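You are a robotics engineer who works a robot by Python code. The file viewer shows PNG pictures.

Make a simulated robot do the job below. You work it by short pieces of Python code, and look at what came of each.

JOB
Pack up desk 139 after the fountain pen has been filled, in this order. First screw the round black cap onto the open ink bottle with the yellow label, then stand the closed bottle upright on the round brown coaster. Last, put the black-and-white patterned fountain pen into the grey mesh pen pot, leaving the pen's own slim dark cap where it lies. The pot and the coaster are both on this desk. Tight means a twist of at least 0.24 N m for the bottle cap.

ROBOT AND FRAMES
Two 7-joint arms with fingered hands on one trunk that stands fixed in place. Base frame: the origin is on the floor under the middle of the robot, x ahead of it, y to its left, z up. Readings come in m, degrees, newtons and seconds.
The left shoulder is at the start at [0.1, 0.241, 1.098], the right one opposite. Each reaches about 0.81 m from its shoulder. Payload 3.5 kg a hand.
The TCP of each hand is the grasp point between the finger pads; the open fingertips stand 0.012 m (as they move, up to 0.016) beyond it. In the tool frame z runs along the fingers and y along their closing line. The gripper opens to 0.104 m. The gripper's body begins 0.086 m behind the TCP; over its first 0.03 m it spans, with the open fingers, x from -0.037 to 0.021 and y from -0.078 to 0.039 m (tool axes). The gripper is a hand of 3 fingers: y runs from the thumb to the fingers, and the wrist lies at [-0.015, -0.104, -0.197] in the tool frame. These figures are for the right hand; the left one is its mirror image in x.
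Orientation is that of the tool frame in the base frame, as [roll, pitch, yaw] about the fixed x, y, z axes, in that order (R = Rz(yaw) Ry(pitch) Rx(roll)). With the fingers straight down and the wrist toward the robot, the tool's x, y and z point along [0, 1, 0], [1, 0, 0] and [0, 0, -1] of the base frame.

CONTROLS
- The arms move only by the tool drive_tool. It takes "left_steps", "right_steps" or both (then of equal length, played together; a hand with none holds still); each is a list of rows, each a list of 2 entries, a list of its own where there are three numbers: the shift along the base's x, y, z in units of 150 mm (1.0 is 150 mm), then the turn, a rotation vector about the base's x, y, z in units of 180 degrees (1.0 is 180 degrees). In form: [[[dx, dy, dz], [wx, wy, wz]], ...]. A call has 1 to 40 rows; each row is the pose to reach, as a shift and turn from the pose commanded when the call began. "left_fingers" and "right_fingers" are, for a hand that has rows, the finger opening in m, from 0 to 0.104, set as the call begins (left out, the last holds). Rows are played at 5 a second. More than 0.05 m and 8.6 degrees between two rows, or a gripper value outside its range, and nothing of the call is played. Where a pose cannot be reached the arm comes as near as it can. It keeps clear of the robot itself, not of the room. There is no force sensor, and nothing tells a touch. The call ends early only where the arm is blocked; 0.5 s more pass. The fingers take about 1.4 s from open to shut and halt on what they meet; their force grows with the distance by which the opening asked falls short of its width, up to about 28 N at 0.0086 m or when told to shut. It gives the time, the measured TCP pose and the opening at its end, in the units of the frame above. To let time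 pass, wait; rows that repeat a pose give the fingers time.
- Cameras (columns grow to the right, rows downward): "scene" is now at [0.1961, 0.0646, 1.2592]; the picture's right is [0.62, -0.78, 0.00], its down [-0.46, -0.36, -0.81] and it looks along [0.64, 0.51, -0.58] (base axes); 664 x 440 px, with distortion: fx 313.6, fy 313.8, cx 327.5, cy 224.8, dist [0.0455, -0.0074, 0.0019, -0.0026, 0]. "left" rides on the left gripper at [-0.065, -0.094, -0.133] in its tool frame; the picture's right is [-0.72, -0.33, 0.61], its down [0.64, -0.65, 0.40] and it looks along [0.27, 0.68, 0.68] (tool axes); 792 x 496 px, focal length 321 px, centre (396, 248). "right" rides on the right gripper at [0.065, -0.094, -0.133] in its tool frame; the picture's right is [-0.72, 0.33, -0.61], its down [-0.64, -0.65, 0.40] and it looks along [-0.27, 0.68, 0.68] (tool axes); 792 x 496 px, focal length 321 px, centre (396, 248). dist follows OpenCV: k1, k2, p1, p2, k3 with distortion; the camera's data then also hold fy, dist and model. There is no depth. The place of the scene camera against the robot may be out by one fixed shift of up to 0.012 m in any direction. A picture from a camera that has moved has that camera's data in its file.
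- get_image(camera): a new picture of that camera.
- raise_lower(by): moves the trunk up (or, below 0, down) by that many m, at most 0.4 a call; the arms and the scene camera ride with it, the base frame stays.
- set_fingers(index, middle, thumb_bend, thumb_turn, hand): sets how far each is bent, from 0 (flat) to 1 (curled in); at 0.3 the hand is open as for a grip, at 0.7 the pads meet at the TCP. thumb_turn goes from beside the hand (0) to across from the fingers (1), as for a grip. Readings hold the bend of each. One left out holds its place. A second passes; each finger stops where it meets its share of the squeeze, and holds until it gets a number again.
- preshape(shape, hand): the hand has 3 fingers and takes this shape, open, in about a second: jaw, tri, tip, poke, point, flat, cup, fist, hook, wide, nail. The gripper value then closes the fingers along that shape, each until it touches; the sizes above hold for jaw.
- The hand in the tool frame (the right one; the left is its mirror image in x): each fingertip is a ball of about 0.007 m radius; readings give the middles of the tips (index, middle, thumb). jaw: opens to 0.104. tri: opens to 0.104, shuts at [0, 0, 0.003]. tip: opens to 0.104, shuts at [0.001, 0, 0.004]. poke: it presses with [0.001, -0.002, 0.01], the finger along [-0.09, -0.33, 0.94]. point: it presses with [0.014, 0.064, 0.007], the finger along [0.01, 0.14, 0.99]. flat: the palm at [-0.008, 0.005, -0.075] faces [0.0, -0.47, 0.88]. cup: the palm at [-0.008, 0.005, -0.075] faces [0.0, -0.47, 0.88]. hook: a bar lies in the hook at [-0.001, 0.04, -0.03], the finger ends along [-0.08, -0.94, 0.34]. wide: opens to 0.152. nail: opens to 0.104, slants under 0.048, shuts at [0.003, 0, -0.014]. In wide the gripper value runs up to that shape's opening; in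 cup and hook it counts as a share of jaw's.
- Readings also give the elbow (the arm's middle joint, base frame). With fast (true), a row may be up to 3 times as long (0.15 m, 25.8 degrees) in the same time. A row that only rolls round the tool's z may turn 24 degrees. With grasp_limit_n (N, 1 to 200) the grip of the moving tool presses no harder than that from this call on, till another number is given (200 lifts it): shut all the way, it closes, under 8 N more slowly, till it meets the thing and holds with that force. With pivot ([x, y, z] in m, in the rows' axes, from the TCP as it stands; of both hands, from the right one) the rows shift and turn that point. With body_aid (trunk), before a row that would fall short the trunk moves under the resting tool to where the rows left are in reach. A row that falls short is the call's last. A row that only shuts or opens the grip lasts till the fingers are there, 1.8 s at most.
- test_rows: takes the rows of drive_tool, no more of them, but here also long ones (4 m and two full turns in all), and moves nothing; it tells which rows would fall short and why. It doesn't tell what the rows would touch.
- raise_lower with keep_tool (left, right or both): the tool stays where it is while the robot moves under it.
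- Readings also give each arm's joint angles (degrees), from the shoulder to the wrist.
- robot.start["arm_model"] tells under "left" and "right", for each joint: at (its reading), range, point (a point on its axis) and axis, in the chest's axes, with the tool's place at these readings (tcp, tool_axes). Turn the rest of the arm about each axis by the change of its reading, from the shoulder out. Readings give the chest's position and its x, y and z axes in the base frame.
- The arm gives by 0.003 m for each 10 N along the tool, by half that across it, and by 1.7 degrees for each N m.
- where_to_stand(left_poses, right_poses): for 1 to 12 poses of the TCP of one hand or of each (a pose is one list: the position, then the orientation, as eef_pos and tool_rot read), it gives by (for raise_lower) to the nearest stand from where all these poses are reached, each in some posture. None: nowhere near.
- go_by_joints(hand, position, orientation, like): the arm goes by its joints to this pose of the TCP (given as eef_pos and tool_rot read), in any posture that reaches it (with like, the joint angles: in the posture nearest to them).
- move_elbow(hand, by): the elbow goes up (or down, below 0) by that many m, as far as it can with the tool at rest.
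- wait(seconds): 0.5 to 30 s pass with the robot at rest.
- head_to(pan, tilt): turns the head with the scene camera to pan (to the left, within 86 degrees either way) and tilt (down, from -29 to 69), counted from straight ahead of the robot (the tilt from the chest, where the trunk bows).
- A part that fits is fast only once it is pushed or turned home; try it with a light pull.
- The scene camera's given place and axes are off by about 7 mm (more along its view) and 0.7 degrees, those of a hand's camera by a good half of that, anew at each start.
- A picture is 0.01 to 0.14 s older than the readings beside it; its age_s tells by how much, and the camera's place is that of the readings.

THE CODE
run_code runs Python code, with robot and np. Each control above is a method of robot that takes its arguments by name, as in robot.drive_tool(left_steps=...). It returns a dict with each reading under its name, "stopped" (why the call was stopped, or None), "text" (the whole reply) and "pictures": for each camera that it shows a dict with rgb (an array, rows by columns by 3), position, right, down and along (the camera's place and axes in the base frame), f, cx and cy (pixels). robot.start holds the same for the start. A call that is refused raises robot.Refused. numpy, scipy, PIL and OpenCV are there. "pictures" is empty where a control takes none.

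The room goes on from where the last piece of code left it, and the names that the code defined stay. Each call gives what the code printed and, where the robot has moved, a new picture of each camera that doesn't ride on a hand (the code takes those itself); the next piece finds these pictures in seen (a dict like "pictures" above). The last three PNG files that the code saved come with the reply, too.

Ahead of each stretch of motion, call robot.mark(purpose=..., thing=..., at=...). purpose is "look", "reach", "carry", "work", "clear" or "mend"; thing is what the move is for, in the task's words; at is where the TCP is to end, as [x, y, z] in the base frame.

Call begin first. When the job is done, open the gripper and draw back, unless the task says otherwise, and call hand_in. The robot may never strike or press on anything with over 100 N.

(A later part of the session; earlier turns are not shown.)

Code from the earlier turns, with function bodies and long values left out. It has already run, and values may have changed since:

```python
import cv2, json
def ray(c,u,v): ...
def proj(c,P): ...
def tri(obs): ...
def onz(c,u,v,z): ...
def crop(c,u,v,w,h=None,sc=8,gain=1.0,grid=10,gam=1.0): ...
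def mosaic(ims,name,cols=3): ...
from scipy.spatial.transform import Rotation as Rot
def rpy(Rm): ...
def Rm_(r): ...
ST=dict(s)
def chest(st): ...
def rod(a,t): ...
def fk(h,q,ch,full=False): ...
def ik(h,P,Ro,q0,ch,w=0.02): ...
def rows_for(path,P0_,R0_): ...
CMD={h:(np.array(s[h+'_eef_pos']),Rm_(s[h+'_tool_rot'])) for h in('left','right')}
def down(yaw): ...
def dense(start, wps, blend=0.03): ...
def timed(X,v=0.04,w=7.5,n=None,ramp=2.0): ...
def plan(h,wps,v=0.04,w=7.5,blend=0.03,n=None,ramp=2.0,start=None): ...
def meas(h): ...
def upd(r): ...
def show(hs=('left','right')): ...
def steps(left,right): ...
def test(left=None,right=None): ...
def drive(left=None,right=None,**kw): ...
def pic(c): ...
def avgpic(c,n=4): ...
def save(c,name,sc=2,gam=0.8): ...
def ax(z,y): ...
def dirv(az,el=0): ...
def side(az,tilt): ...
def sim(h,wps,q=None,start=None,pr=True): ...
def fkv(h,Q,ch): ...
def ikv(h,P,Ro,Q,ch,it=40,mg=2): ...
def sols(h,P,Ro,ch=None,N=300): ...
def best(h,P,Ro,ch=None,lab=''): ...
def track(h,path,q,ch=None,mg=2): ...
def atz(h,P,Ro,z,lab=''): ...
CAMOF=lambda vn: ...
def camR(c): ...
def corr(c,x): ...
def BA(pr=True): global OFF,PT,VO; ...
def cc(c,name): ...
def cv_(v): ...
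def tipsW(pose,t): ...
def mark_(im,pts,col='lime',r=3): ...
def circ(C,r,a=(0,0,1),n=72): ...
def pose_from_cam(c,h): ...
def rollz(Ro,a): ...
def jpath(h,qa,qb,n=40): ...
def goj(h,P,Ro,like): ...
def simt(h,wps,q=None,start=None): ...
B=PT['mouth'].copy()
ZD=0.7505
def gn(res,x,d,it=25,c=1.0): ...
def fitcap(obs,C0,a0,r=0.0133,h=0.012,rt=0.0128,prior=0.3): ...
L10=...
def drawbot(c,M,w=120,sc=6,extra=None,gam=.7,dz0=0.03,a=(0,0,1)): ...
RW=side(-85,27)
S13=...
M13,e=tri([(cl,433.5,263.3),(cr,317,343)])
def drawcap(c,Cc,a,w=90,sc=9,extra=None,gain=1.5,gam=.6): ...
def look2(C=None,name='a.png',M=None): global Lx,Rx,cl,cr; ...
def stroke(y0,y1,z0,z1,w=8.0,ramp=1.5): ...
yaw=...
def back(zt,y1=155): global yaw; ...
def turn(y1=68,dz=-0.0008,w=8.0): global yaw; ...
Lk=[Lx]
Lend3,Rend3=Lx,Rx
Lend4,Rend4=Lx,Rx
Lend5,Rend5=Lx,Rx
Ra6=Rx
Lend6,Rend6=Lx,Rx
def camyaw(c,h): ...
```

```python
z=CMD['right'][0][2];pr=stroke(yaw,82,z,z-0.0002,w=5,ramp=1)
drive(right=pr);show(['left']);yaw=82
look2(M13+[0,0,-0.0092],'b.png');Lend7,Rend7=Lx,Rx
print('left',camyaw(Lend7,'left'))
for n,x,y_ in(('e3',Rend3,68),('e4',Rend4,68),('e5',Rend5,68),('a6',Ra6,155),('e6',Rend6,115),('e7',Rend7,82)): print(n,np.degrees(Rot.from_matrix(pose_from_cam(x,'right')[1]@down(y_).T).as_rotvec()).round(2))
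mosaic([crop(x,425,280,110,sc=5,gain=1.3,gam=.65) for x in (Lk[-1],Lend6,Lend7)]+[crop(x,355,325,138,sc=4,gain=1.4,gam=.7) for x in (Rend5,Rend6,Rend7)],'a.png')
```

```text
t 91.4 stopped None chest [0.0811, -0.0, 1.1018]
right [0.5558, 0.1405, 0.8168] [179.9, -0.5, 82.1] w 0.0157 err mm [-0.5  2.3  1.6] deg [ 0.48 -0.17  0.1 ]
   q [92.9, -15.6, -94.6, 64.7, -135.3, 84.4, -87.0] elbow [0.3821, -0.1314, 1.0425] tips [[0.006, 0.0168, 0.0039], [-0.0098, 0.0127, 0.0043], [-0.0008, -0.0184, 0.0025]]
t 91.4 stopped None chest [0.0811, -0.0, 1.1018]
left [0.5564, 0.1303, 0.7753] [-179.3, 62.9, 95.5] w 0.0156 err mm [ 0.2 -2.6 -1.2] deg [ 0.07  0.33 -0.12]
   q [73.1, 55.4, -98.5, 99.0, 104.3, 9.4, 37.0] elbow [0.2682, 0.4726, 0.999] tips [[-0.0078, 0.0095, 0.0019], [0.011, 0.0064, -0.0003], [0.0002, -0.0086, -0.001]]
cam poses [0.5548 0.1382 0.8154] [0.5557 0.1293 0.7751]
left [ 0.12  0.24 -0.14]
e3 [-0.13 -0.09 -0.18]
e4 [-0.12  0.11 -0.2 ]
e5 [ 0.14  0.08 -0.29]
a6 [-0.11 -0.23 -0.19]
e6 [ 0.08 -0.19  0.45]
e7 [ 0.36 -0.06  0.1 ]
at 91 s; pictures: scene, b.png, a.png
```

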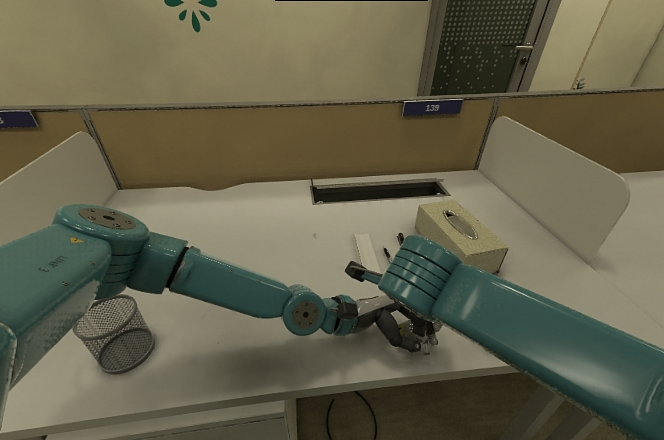

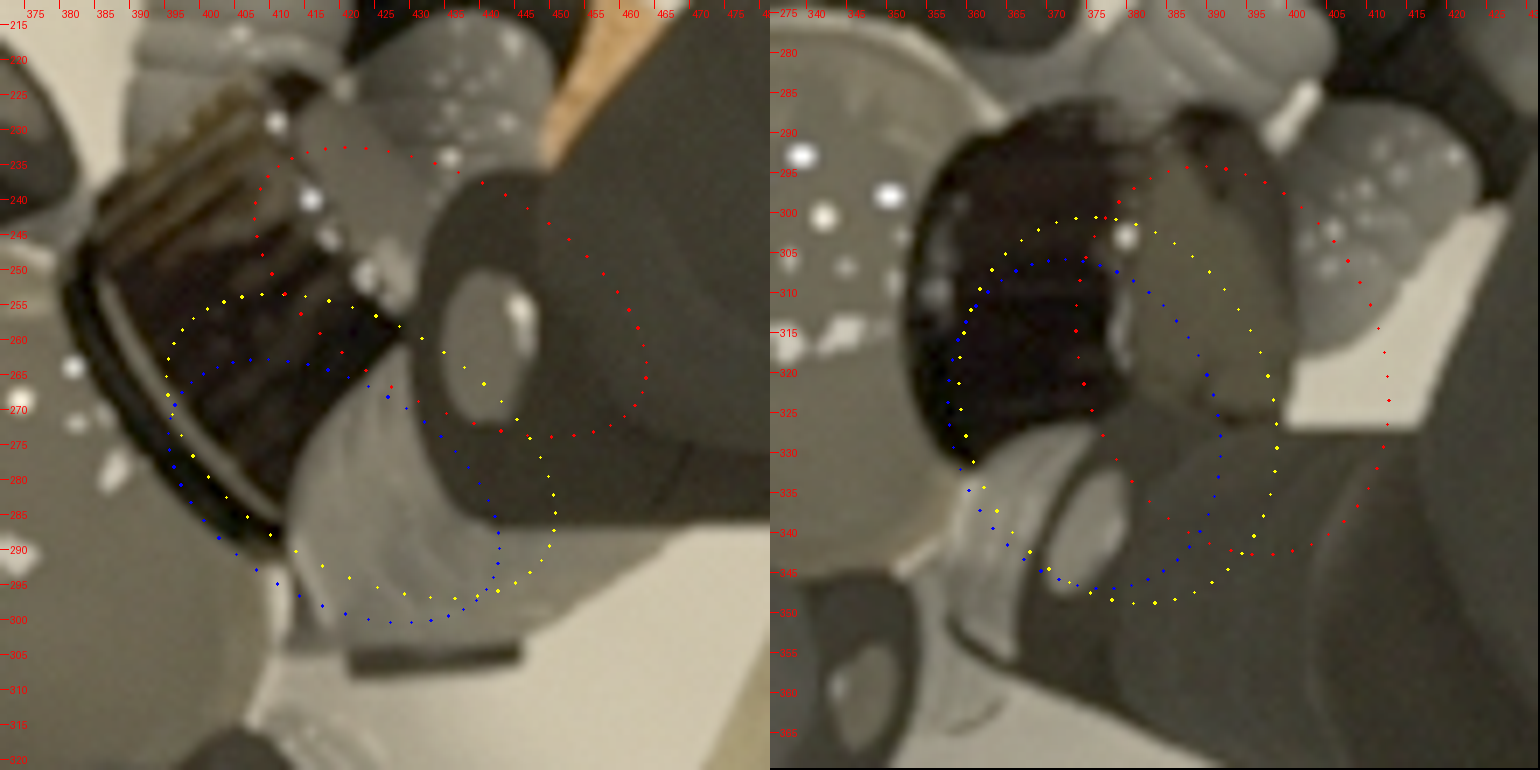

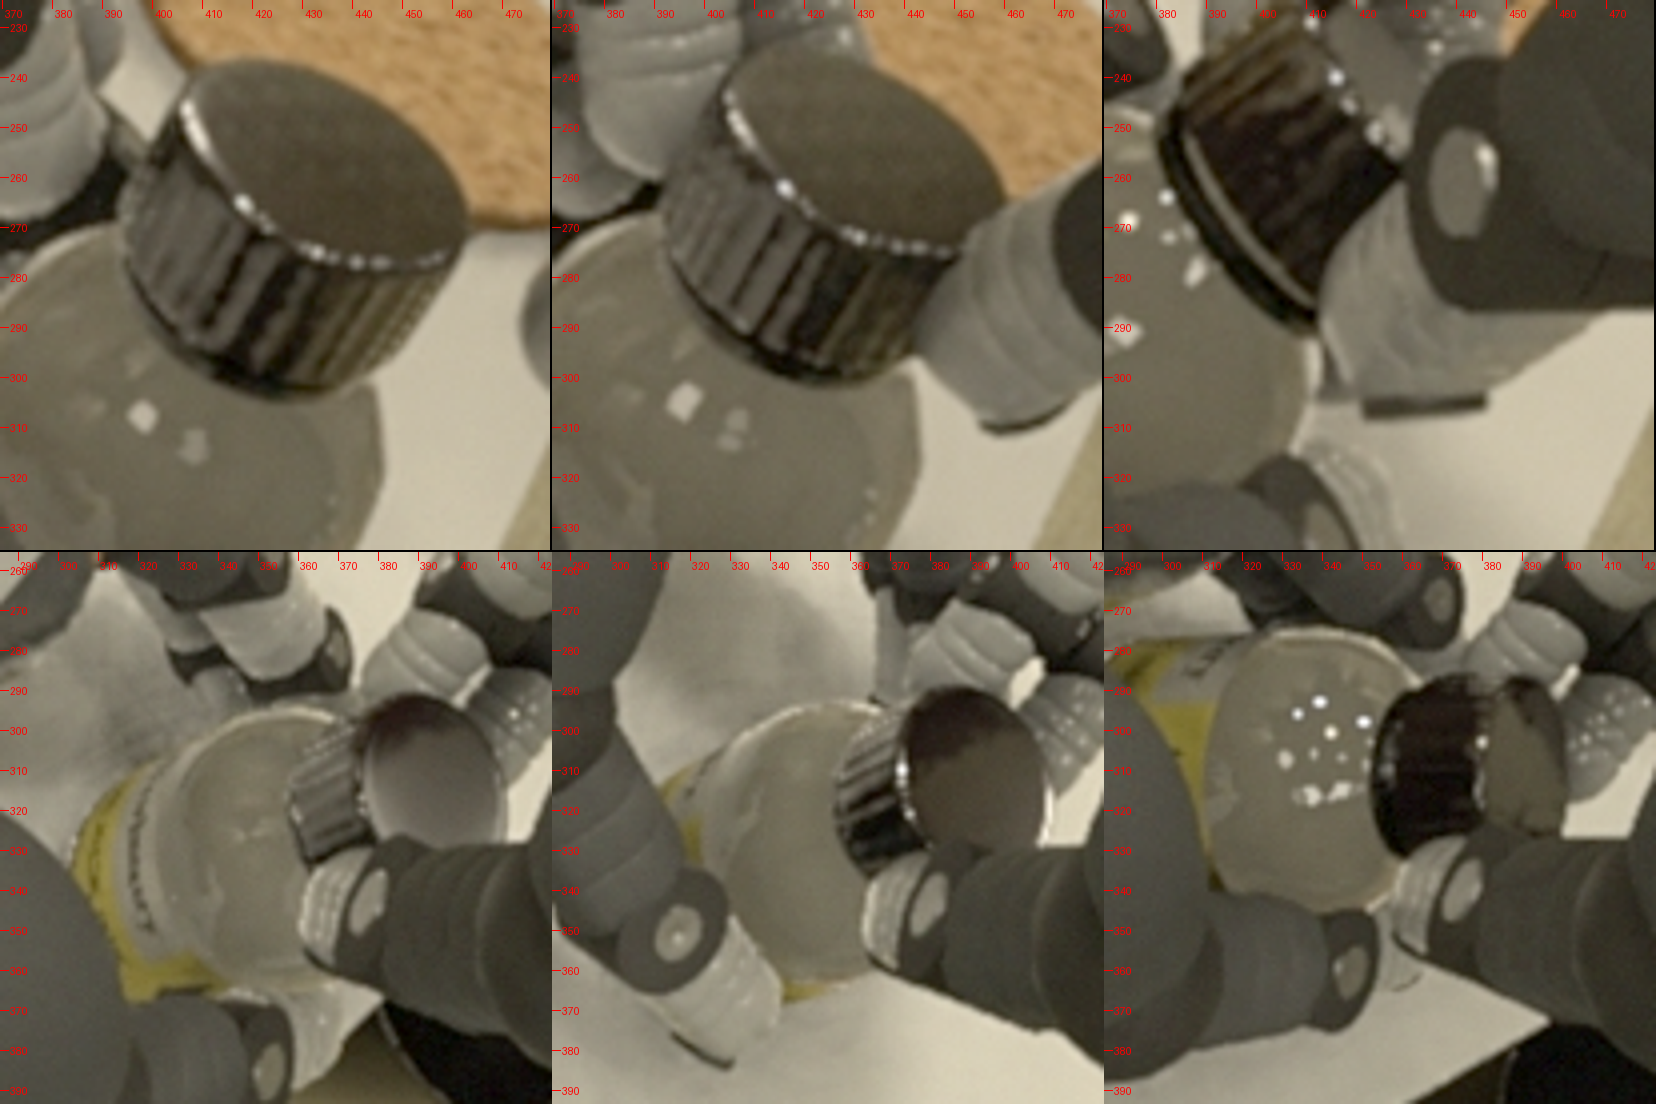

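```python
Sx=pic('scene');save(Lend7,'left.png');save(Rend7,'right.png')
crop(Sx,410,330,110,sc=9,gain=1.2,gam=.7).save('a.png')
print(ST['left_bend'],ST['right_bend'])
```

```text
[0.7, 0.72, 0.63, 1.0] [0.63, 0.65, 0.62, 1.0]
at 91 s; pictures: left.png, right.png, a.png
```

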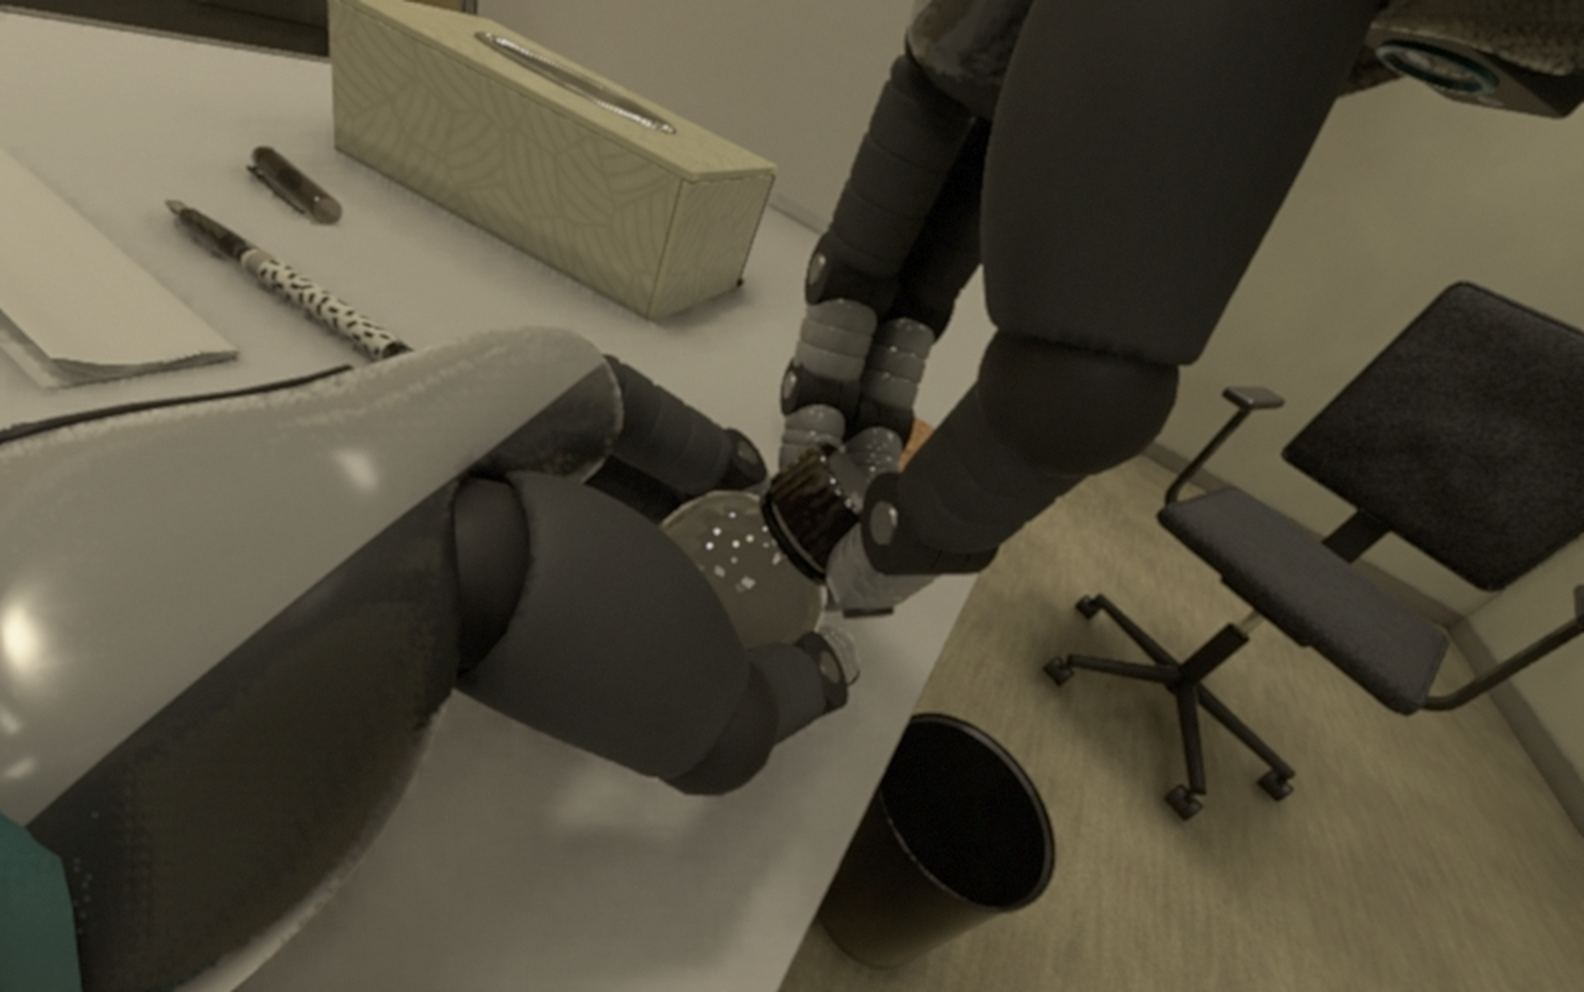

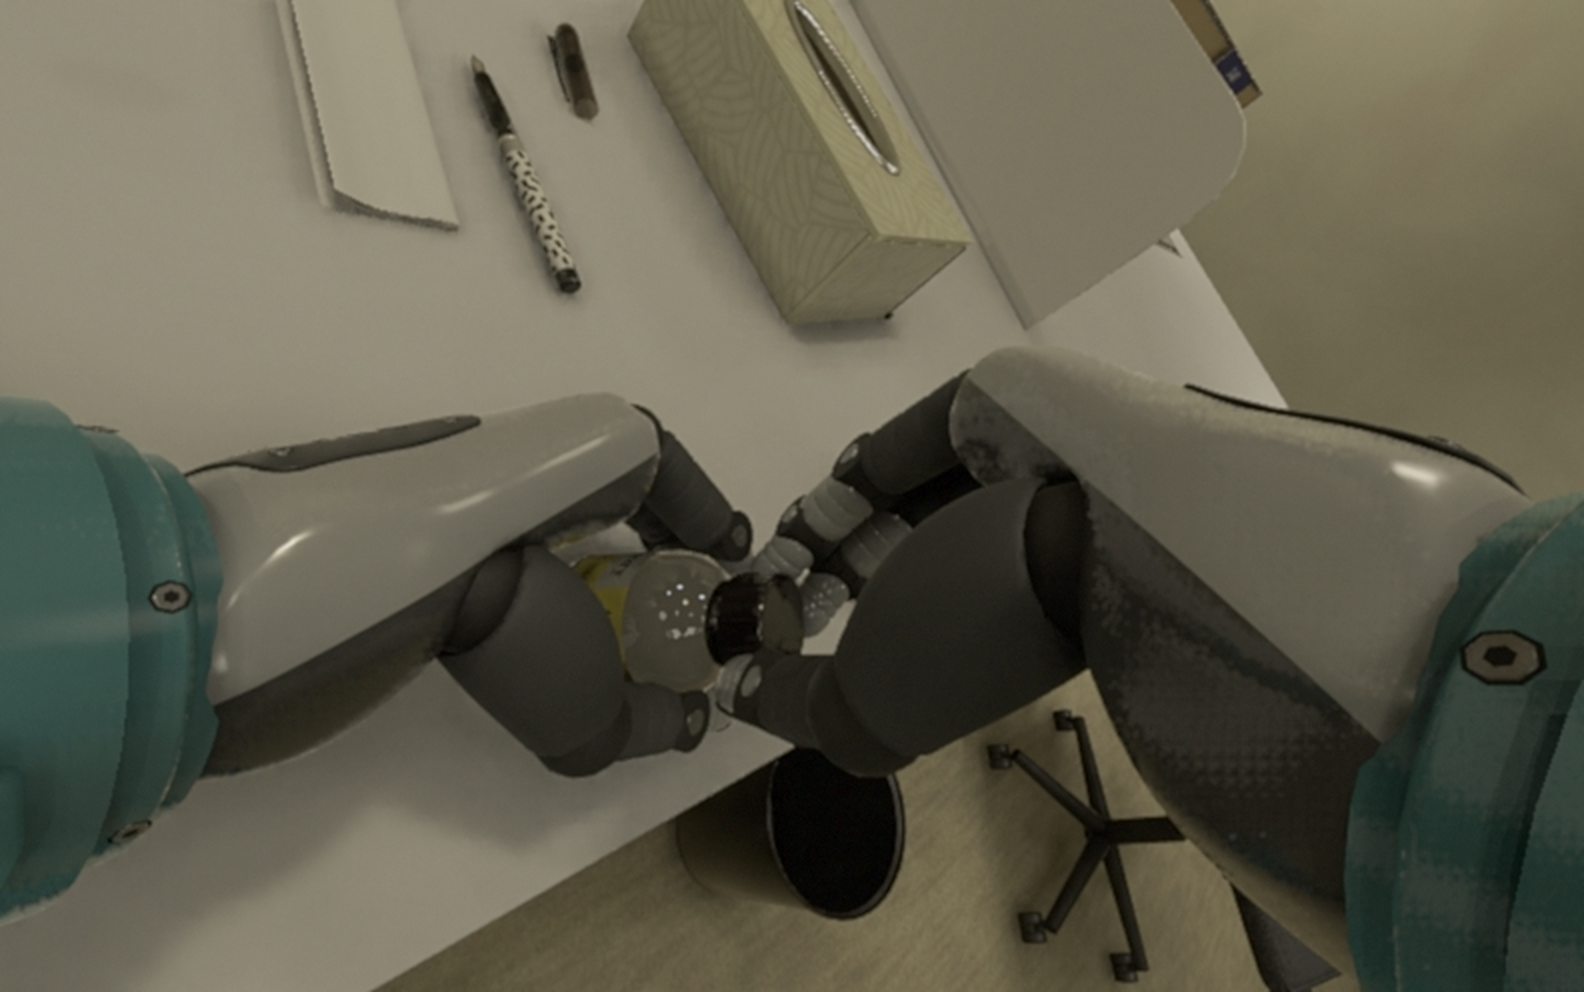

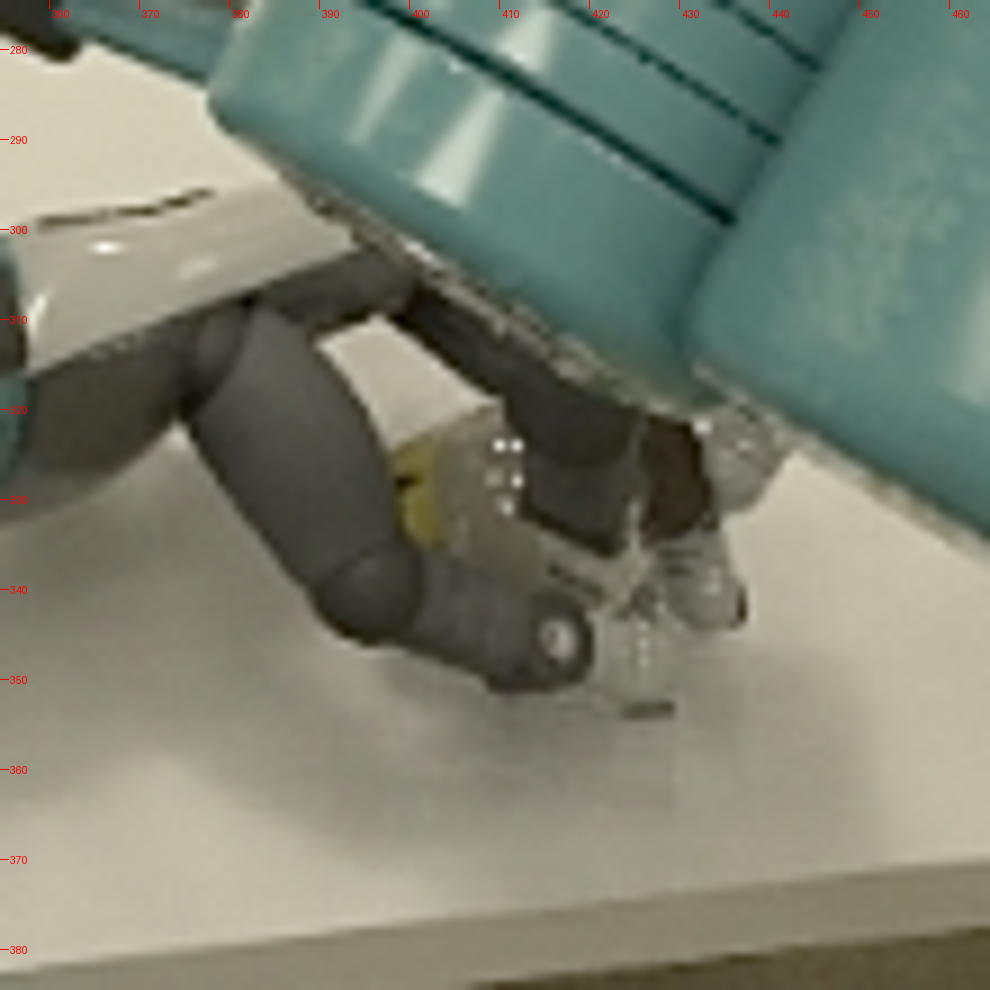

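```python
cl,cr=cc(Lend7,'left'),cc(Rend7,'right');cs=cc(Sx,'scene')
# closed bottle: distance below the cap top, radius
PROF=[(0,.0126),(.0127,.0133),(.0175,.0118),(.021,.0165),(.026,.0195),(.030,.0202),(.068,.0202)]
def bsil(c,T,a,idx):
    P=np.concatenate([proj(c,circ(T-PROF[i][0]*a,PROF[i][1],a,60)) for i in idx]).astype(np.float32);return cv2.convexHull(P)[:,0]
def fitbot(obs,T0,a0):
    a0=np.array(a0,float);a0/=np.linalg.norm(a0);e1=np.cross(a0,[0.3,0.5,0.81]);e1/=np.linalg.norm(e1);e2=np.cross(a0,e1)
    def un(x): a=a0+x[3]*e1+x[4]*e2;return T0+x[:3],a/np.linalg.norm(a)
    def res(x):
        T,a=un(x);out=[]
        for c,idx,pts in obs:
            poly=bsil(c,T,a,idx);out+=[cv2.pointPolygonTest(poly,(float(u),float(v)),True) for u,v in pts]
        return np.r_[out,x[3:]/0.5,x[:3]/0.02]
    x,rr,sd=gn(res,np.zeros(5),[1e-4]*3+[5e-3]*2,15);print('rms',np.sqrt(np.mean(rr**2)).round(2),'sd',sd);return un(x)
def drawb(c,T,a,w=150,sc=5,extra=None,dz=0.03):
    u,v=proj(c,T-dz*a)[0];im=crop(c,u,v,w,sc=sc,gain=1.3,gam=.65)
    for i,col in((0,'red'),(1,'yellow'),(4,'lime'),(6,'cyan')): mark_(im,proj(c,circ(T-PROF[i][0]*a,PROF[i][1],a,48)),col,r=1.1)
    if extra is not None: mark_(im,proj(c,extra),'blue')
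    return im
obs=[(cl,[0],[(410,228),(414.5,240),(421.5,252),(410,222)]),(cl,[0,1],[(386,242),(395,231.5),(404,223.5)]),(cl,[1],[(386,252),(392,266),(402,279),(411,286)]),
(cr,[0,1],[(362,289.5),(375,286)]),(cr,[1],[(355,300),(354,312),(356,324)]),(cr,[0],[(378,303),(378,314),(399,295),(401.5,308),(400,322),(390,286.5)]),
(cr,[3,4,5,6],[(290,278),(305,276.5),(320,275),(335,274),(350,279),(345,346)]),(cl,[3,4,5,6],[(335,259),(350,248),(365,245),(411,305)])]
TB,aB=fitbot(obs,np.array([0.553,0.136,0.82]),[0,-.55,.83]);print(TB,aB,'tilt',np.degrees(np.arccos(aB[2])),'base',TB-0.068*aB,'lowest',(TB-0.068*aB)[2]-0.0202*np.hypot(*aB[:2]))
TL=tipsW(meas('left'),ST['left_fingertips']);TR_=tipsW(meas('right'),ST['right_fingertips']);print(TL,TR_)
for nm,T_ in(('L',TL),('R',TR_)):
    for p_ in T_:
        d=p_-TB;print(nm,'axial',(-d@aB).round(4),'radial',np.linalg.norm(d-(d@aB)*aB).round(4))
mosaic([drawb(cl,TB,aB,140,4,np.r_[TL,TR_]),drawb(cr,TB,aB,140,4,np.r_[TL,TR_]),drawb(cs,TB,aB,70,8,np.r_[TL,TR_])],'a.png')
```

```text
rms 1.02 sd [0.0005 0.0003 0.0005 0.0154 0.009 ]
[0.5535 0.1392 0.8204] [-0.0413 -0.4654  0.8842] tilt 27.85210939121911 base [0.5563 0.1708 0.7603] lowest 0.7508744765693698
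[[0.5663 0.1259 0.7813]
 [0.5623 0.1361 0.7656]
 [0.5477 0.1305 0.7756]] [[0.5733 0.1442 0.813 ]
 [0.567  0.1291 0.8124]
 [0.5375 0.1423 0.8143]]
L axial 0.0289 radial 0.0322
L axial 0.0474 radial 0.0291
L axial 0.0354 radial 0.0294
R axial 0.0097 radial 0.0194
R axial 0.0029 radial 0.0185
R axial 0.0062 radial 0.0163
at 91 s; pictures: a.png
```

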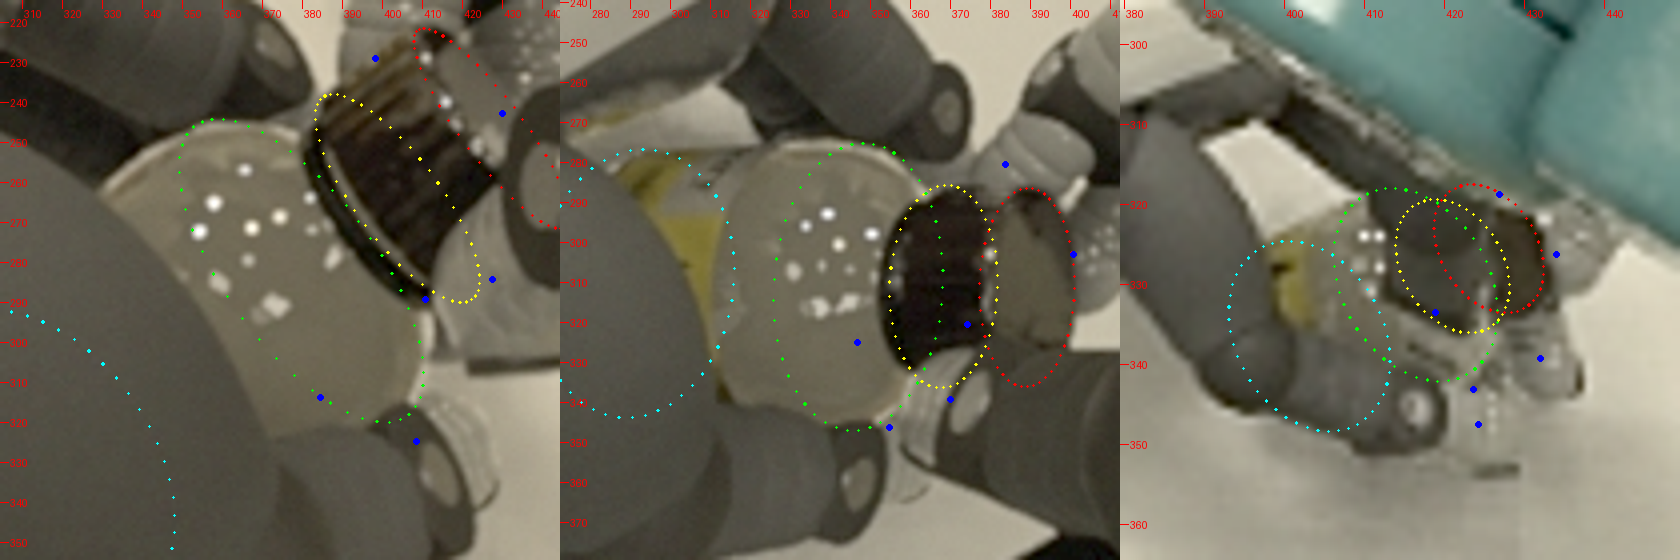

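```python
def align(Ro,col,vec):
    u=Ro[:,col];v=np.array(vec)/np.linalg.norm(vec);w=np.cross(u,v);return Rot.from_rotvec(w/np.linalg.norm(w)*np.arctan2(np.linalg.norm(w),u@v)).as_matrix()@Ro
RL2=align(RW,0,-aB)
Pax=TB-0.045*aB
PL2=Pax-RL2@np.array([0,-0.002,0.0025])-np.array([0.0006,-0.0015,0.0005])
print(PL2,CMD['left'][0],rpy(RL2))
pl=[CMD['left']]+plan('left',[(PL2,RL2)],v=0.012,ramp=1.5);t=test(pl)
if 'every row is in reach' in t['text']:
    robot.mark(purpose='mend',thing='ink bottle',at=PL2.tolist())
    drive(pl,left_fingers=0.062);show(['right'])
    La,Ra,Sa=pic('left'),pic('right'),pic('scene');cl,cr,cs=cc(La,'left'),cc(Ra,'right'),cc(Sa,'scene')
    T=np.r_[tipsW(meas('left'),ST['left_fingertips']),tipsW(meas('right'),ST['right_fingertips'])]
    mosaic([drawb(cl,TB,aB,154,5,T),drawb(cr,TB,aB,154,5,T)],'a.png',2)
```

```text
[0.5566 0.1639 0.7814] [0.5562 0.1329 0.7765] [171.0552  62.1479  84.9283]
every row is in reach
left fingertips at the last pose, as now bent (base frame): [[0.565, 0.159, 0.788], [0.563, 0.17, 0.773], [0.548, 0.164, 0.781]]
t 94.3 stopped None chest [0.0809, 0.0001, 1.1017]
left [0.5559, 0.1635, 0.7803] [170.7, 62.1, 84.6] w 0.0608 err mm [-0.7 -0.4 -1.1] deg [ 0.03 -0.17 -0.01]
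   q [76.9, 58.7, -103.7, 96.7, 70.4, 14.3, 68.2] elbow [0.2608, 0.4835, 1.0102] tips [[-0.006, 0.038, 0.0047], [0.0106, 0.0379, 0.004], [0.0, -0.0398, 0.0028]]
t 94.3 stopped None chest [0.0809, 0.0001, 1.1017]
right [0.5559, 0.1367, 0.8169] [-180.0, -0.1, 81.9] w 0.016 err mm [-0.4 -1.5  1.7] deg [ 0.1  -0.01 -0.1 ]
   q [92.9, -15.6, -94.6, 64.6, -135.2, 84.7, -87.1] elbow [0.3821, -0.1314, 1.0425] tips [[0.0041, 0.0168, 0.0036], [-0.0093, 0.0128, 0.0037], [0.0002, -0.0181, 0.0025]]
at 94 s; pictures: scene, a.png
```

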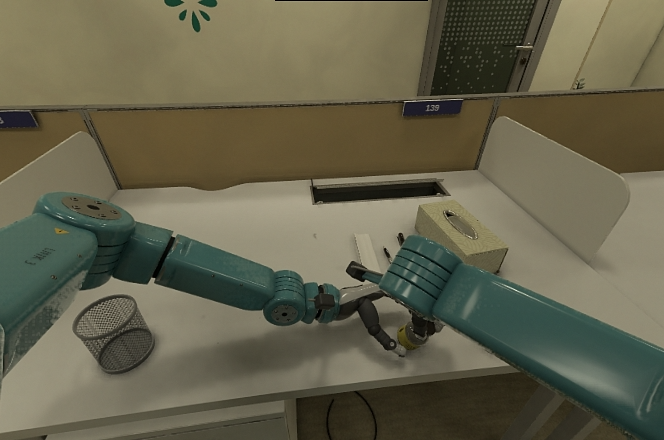

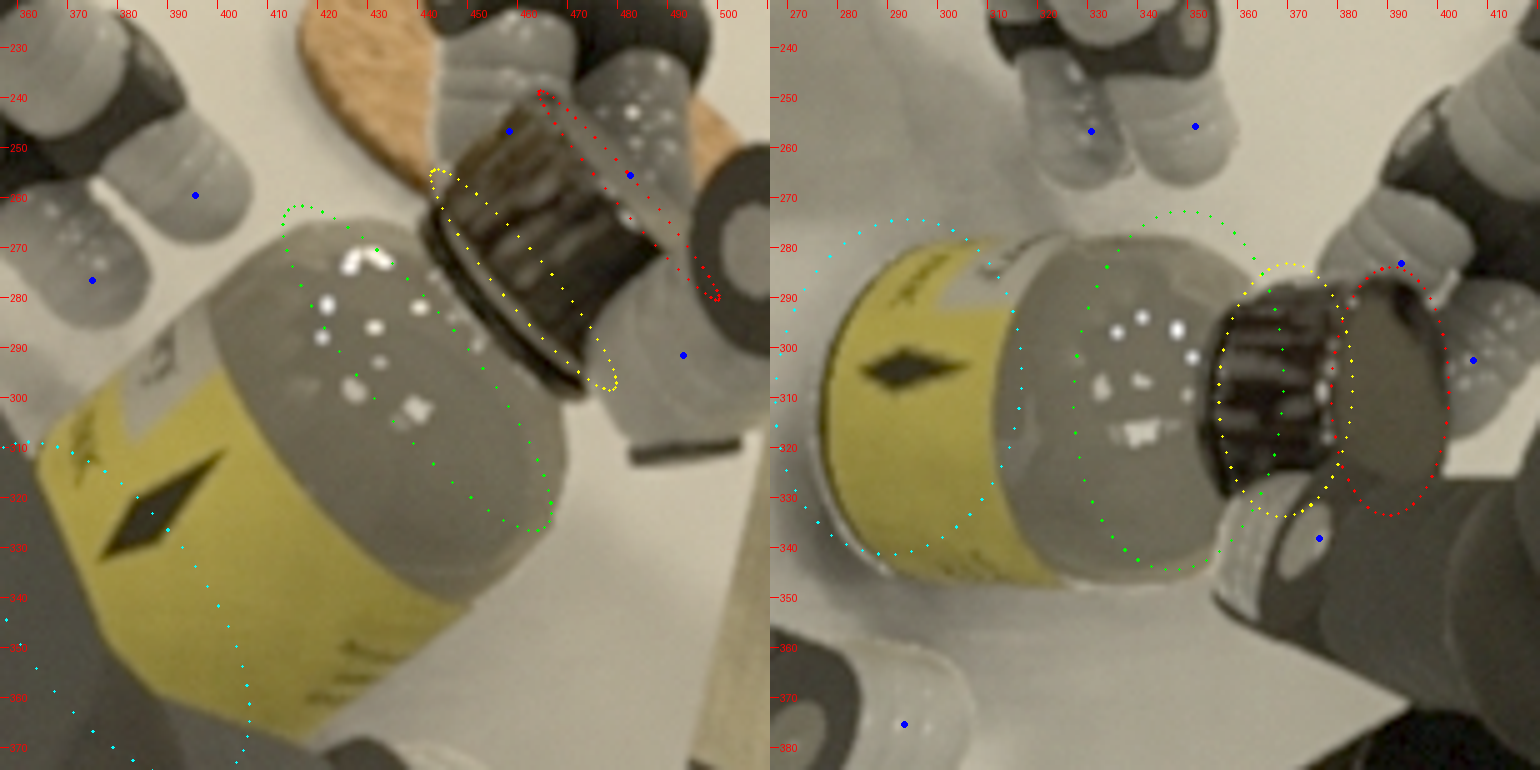

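```python
obs=[(cl,[3,4,5,6],[(364,311),(380,297),(398,279),(412,267.5),(425,264),(468,313),(464,326),(450,341),(435,354),(418,368)]),(cl,[0,1],[(446,257),(455,247),(464,238.5),(474,248),(480,255)]),(cl,[1],[(447,268),(455,281),(466,294)]),
(cr,[3,4,5,6],[(300,280),(320,277),(340,277.5),(355,282),(283,290),(276,305),(275,318),(279,334),(290,345),(305,347),(325,348),(345,348)]),(cr,[0,1],[(362,290),(375,286.5),(390,286),(398,293),(402,305),(401,320)]),(cr,[1],[(355,305),(355.5,318)])]
TB,aB=fitbot(obs,TB,aB);print(TB,aB,'tilt',np.degrees(np.arccos(aB[2])))
Pm,Rm=pose_from_cam(La,'left');print('axis in left tool',aB@Rm)
k=((TB-Pm)@Rm)[0]/(aB@Rm)[0];off=(TB-k*aB-Pm)@Rm;print('axis point at x=0',off,'axial',k)
Pm2,Rm2=pose_from_cam(Ra,'right');print('cap top in right tool',(TB-Pm2)@Rm2,aB@Rm2)
mosaic([drawb(cl,TB,aB,154,5,T),drawb(cr,TB,aB,154,5,T)],'a.png',2)
```

```text
rms 1.68 sd [0.0004 0.0004 0.0004 0.009  0.0067]
[0.5534 0.1388 0.8191] [-0.0636 -0.3905  0.9184] tilt 23.3086054654846
axis in left tool [-0.9961 -0.0136 -0.0868]
axis point at x=0 [-0.     -0.0017  0.0066] axial 0.04575226192158762
cap top in right tool [ 0.0008 -0.0003 -0.0046] [-0.3936 -0.01   -0.9192]
at 94 s; pictures: a.png
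```

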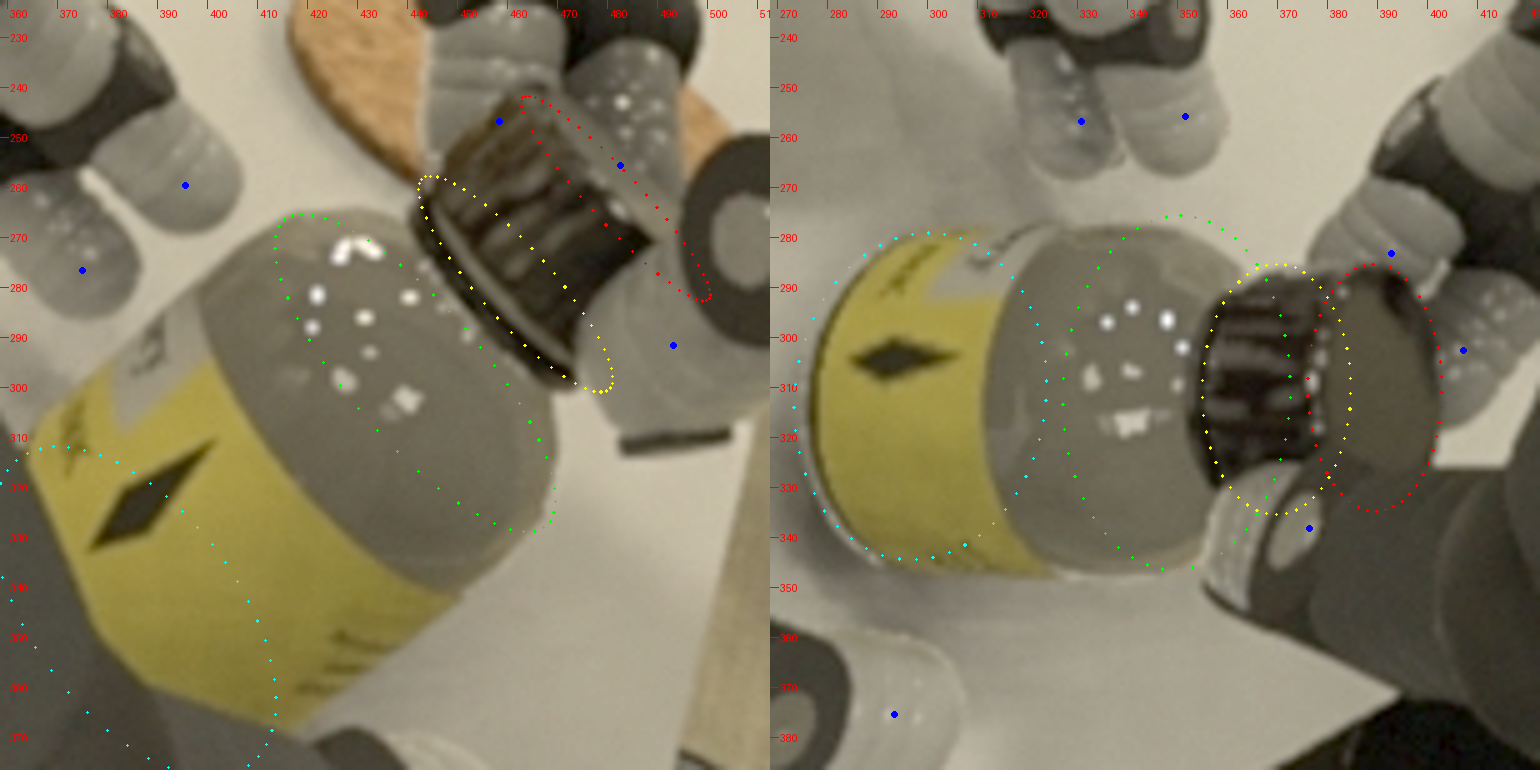

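```python
def oncyl(c,u,v,Cxy,r):
    o,d=ray(c,u,v);oo=o[:2]-Cxy;A=d[:2]@d[:2];Bq=2*oo@d[:2];Cq=oo@oo-r*r;t=(-Bq-np.sqrt(max(Bq*Bq-4*A*Cq,0)))/(2*A);return o+t*d
c3=cv_('L3');c10=cc(L10,'left')
zt=[oncyl(c3,*uv,B[:2],0.0202)[2] for uv in((430.5,172),(428,181.5),(421,190.5))]+[oncyl(c10,*uv,B[:2],0.0202)[2] for uv in((456,385.5),(468,388))]
zb=[oncyl(c3,*uv,B[:2],0.0202)[2] for uv in((446,193),(439,205.5),(428,212.5))]
print(np.array(zt)-B[2],np.array(zb)-B[2],ZD-B[2])
capT_above=0.0035
PROF=[(0,.0126),(.0127,.0133),(.0175,.0118),(.021,.0155),(.030,.0200),(capT_above-(np.mean(zt)-B[2]),.0202),(capT_above-(np.mean(zb)-B[2]),.0202)];print(PROF)
obs=[(cl,[4,5,6],[(364,311),(380,297),(398,279),(450,341),(435,354),(418,368)]),(cl,[5],[(397,287),(403,303),(415,319),(430,334),(443,341)]),(cl,[0,1],[(446,257),(455,247),(464,238.5),(474,248),(480,255)]),(cl,[1],[(447,268),(455,281),(466,294)]),
(cr,[4,5,6],[(300,280),(320,277),(305,347),(325,348)]),(cr,[6],[(284,290),(278,304),(277.5,318),(281,333),(289,343)]),(cr,[5],[(313.5,295),(311.5,310),(312,325),(316,339)]),(cr,[0,1],[(362,290),(375,286.5),(390,286),(398,293),(402,305),(401,320)]),(cr,[0],[(377.5,305),(378,316)]),(cr,[1],[(355,305),(355.5,318)])]
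TB,aB=fitbot(obs,TB,aB);print(TB,aB,'tilt',np.degrees(np.arccos(aB[2])))
print('axis in left tool',aB@Rm)
k=((TB-Pm)@Rm)[0]/(aB@Rm)[0];off=(TB-k*aB-Pm)@Rm;print('axis point at x=0',off,'axial',k)
print('cap top in right tool',(TB-Pm2)@Rm2,aB@Rm2)
def drawb(c,T,a,w=150,sc=5,extra=None,dz=0.03):
    u,v=proj(c,T-dz*a)[0];im=crop(c,u,v,w,sc=sc,gain=1.3,gam=.65)
    for i,col in((0,'red'),(1,'yellow'),(5,'lime'),(6,'cyan')): mark_(im,proj(c,circ(T-PROF[i][0]*a,PROF[i][1],a,48)),col,r=1.1)
    if extra is not None: mark_(im,proj(c,extra),'blue')
    return im
mosaic([drawb(cl,TB,aB,154,5,T),drawb(cr,TB,aB,154,5,T)],'a.png',2)
```

```text
[-0.0343 -0.0352 -0.035  -0.0343 -0.0336] [-0.0608 -0.0615 -0.061 ] -0.06448864930434883
[(0, 0.0126), (0.0127, 0.0133), (0.0175, 0.0118), (0.021, 0.0155), (0.03, 0.02), (np.float64(0.03796916027683345), 0.0202), (np.float64(0.06458495913200851), 0.0202)]
rms 1.24 sd [0.0004 0.0003 0.0004 0.008  0.0062]
[0.5535 0.1384 0.8193] [-0.051  -0.4079  0.9116] tilt 24.27230206355843
axis in left tool [-0.9977 -0.0024 -0.0673]
axis point at x=0 [ 0.     -0.0021  0.006 ] axial 0.04610703739742781
cap top in right tool [ 0.0004 -0.0001 -0.0048] [-0.409   0.0051 -0.9125]
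at 94 s; pictures: a.png
```

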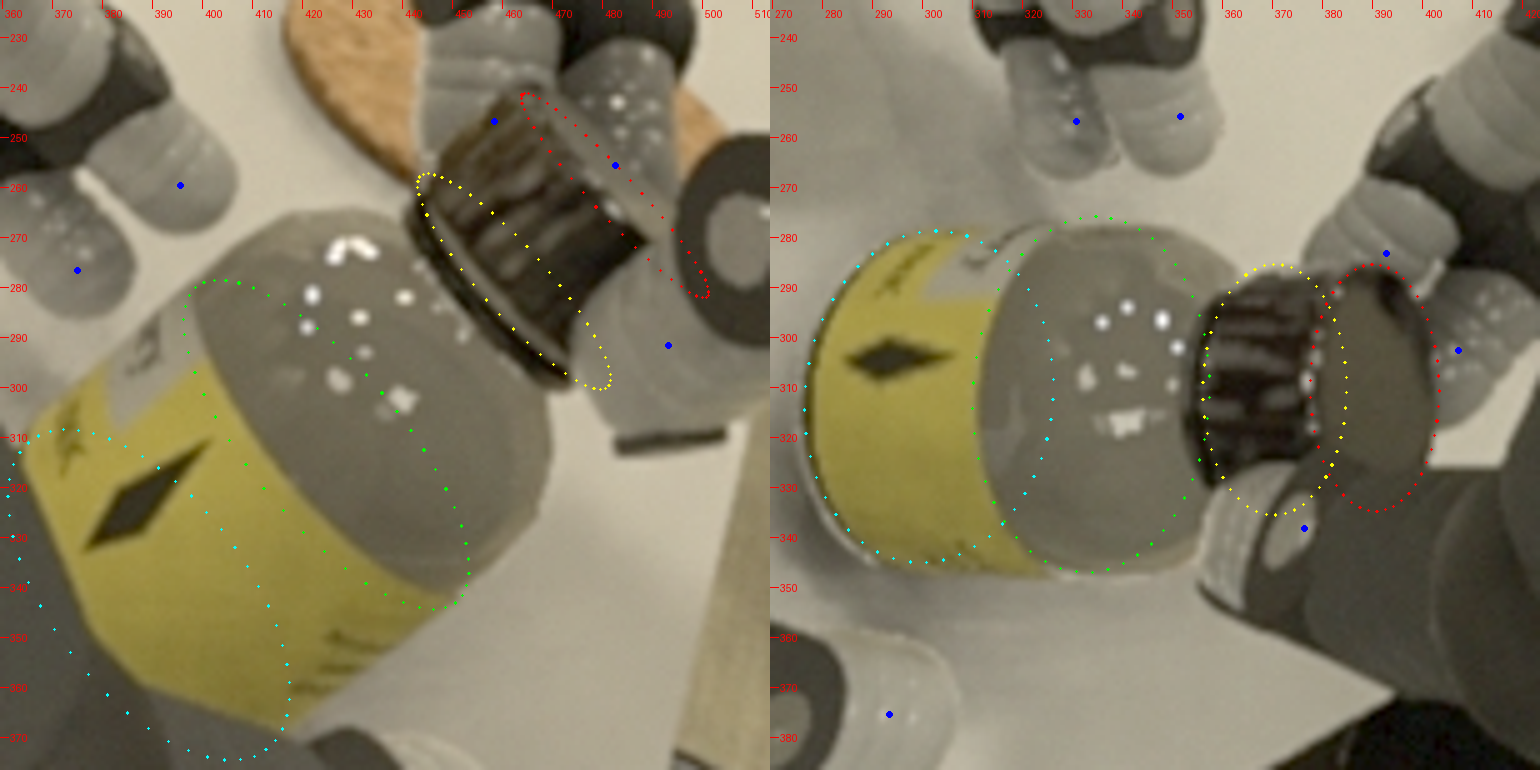

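```python
RL3=align(RL2,0,-aB)
Pax=TB-0.046*aB
PL3=CMD['left'][0]+(Pax-RL3@np.array([0,-0.002,0.0022]))-Pm
print(PL3,rpy(RL3))
drive(plan('left',[(PL3,RL3)],v=0.01,w=4,ramp=0.5))
drive([CMD['left']],left_fingers=0.0);show(['right'])
Lb,Rb_=pic('left'),pic('right');cl,cr=cc(Lb,'left'),cc(Rb_,'right')
T=np.r_[tipsW(meas('left'),ST['left_fingertips']),tipsW(meas('right'),ST['right_fingertips'])]
mosaic([drawb(cl,TB,aB,154,5,T),drawb(cr,TB,aB,154,5,T)],'a.png',2)
```

```text
[0.5568 0.1606 0.7796] [169.2123  65.7277  82.8778]
t 95.3 stopped None chest [0.0809, -0.0, 1.1017]
left [0.5562, 0.1614, 0.7804] [169.3, 65.9, 82.8] w 0.0608 err mm [-0.6  0.8  0.8] deg [-0.17  0.06 -0.16]
   q [77.7, 57.3, -107.1, 94.1, 66.5, 20.3, 74.7] elbow [0.2639, 0.4801, 1.0087] tips [[-0.006, 0.038, 0.0047], [0.0106, 0.0379, 0.004], [0.0, -0.0398, 0.0028]]
t 98.0 stopped None chest [0.0808, -0.0, 1.1017]
left [0.5567, 0.161, 0.7803] [169.4, 65.8, 83.0] w 0.0332 err mm [-0.1  0.4  0.7] deg [-0.06  0.09 -0.05]
   q [77.9, 57.1, -107.3, 93.9, 66.2, 20.3, 75.2] elbow [0.2634, 0.4795, 1.0075] tips [[-0.0065, 0.0264, 0.0042], [0.0115, 0.0264, 0.0043], [0.0003, -0.0237, 0.0031]]
t 98.0 stopped None chest [0.0808, -0.0, 1.1017]
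right [0.5561, 0.1366, 0.817] [-180.0, -0.1, 82.0] w 0.016 err mm [-0.2 -1.6  1.8] deg [ 0.1  -0.01  0.  ]
   q [93.0, -15.5, -94.6, 64.6, -135.2, 84.6, -87.1] elbow [0.3821, -0.1314, 1.0425] tips [[0.0041, 0.0168, 0.0036], [-0.0093, 0.0128, 0.0037], [0.0002, -0.0181, 0.0025]]
at 98 s; pictures: scene, a.png
```

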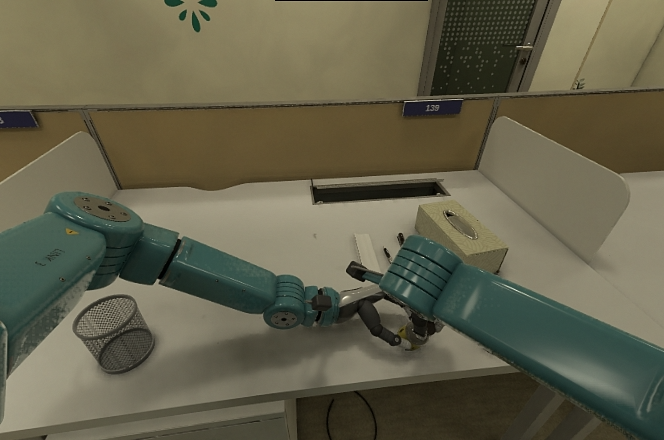

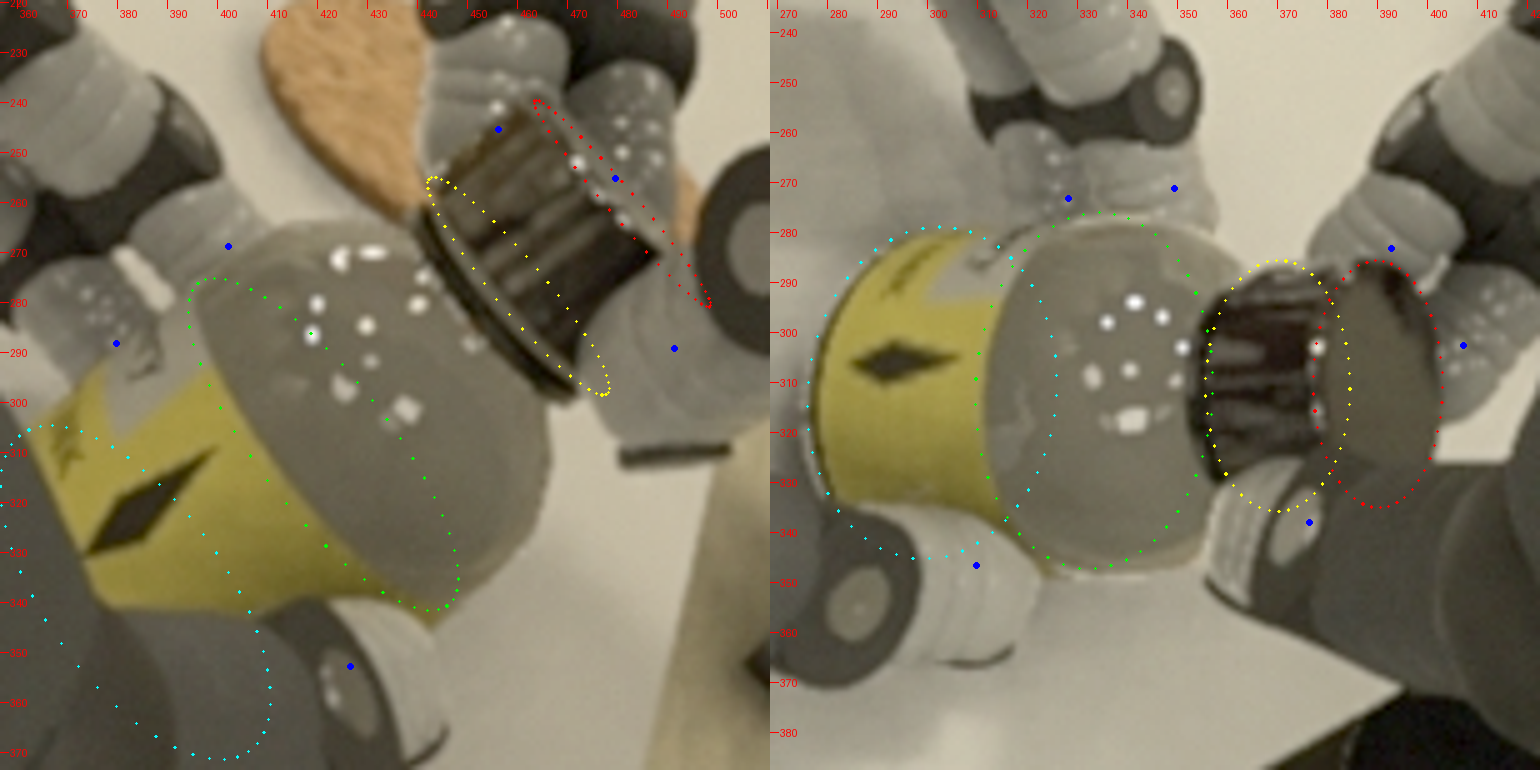

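```python
TBc=TB+np.array([0.003,0.0005,0])
pvT=np.array([-0.0025,0,-0.003])
def rpose(az,T=None,a=None):
    a=aB if a is None else a;T=TBc if T is None else T
    Ro=ax(-a,dirv(az));return (T-Ro@pvT,Ro)
pr=[CMD['right']]+plan('right',[rpose(36)],w=7.5,ramp=1.5)
t=test(right=pr+[rpose(a_) for a_ in(28,20,12,4,-4,-12)])
print(track('right',pr+[rpose(a_) for a_ in(28,20,12,4,-4,-12)],ST['right_joint angles'])[-1][0])
if 'every row is in reach' in t['text']:
    robot.mark(purpose='mend',thing='round black cap',at=pr[-1][0].tolist())
    drive(right=pr,right_fingers=0.044);show(['left'])
    Lc,Rc=pic('left'),pic('right');cl,cr=cc(Lc,'left'),cc(Rc,'right')
    T=np.r_[tipsW(meas('left'),ST['left_fingertips']),tipsW(meas('right'),ST['right_fingertips'])]
    mosaic([drawb(cl,TB,aB,154,5,T,0.02),drawb(cr,TB,aB,128,6,T,0.015)],'a.png',2)
    Pm2,Rm2=pose_from_cam(Rc,'right');print('cap top in right tool',(TB-Pm2)@Rm2,aB@Rm2)
def twist(cL,cR):
    return [(np.degrees(Rot.from_matrix(pose_from_cam(c,h)[1]@CMD[h][1].T).as_rotvec())@aB).round(2) for c,h in((cL,'left'),(cR,'right'))]
print('twist',twist(Lc,Rc))
```

```text
every row is in reach
right fingertips at the last pose, as now bent (base frame): [[0.574, 0.144, 0.816], [0.567, 0.132, 0.81], [0.539, 0.146, 0.816]]
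[  83.7782   -1.2348  -87.0139   83.2492 -148.3213   74.7431  -71.3998]
t 101.2 stopped None chest [0.0811, -0.0001, 1.1017]
right [0.5547, 0.1406, 0.817] [163.5, -18.3, 125.8] w 0.0444 err mm [-0.6 -1.4 -0.4] deg [ 0.17 -0.09 -0.26]
   q [89.1, 10.5, -97.7, 88.6, -148.5, 37.2, -100.3] elbow [0.3908, -0.2681, 1.0239] tips [[0.006, 0.0287, 0.0038], [-0.0112, 0.0292, 0.0044], [0.0004, -0.0301, 0.0027]]
t 101.2 stopped None chest [0.0811, -0.0001, 1.1017]
left [0.5578, 0.1609, 0.7806] [169.7, 65.8, 83.2] w 0.0328 err mm [1.  0.3 1. ] deg [-0.05  0.21 -0.12]
   q [77.9, 57.1, -107.2, 93.8, 66.3, 20.4, 75.1] elbow [0.2634, 0.4795, 1.0075] tips [[-0.0052, 0.0251, 0.0041], [0.0115, 0.0264, 0.0043], [0.0003, -0.0237, 0.0031]]
cap top in right tool [ 0.0011 -0.0019 -0.0037] [ 0.0012  0.0031 -1.    ]
twist [np.float64(-0.03), np.float64(-0.08)]
at 101 s; pictures: scene, a.png
```

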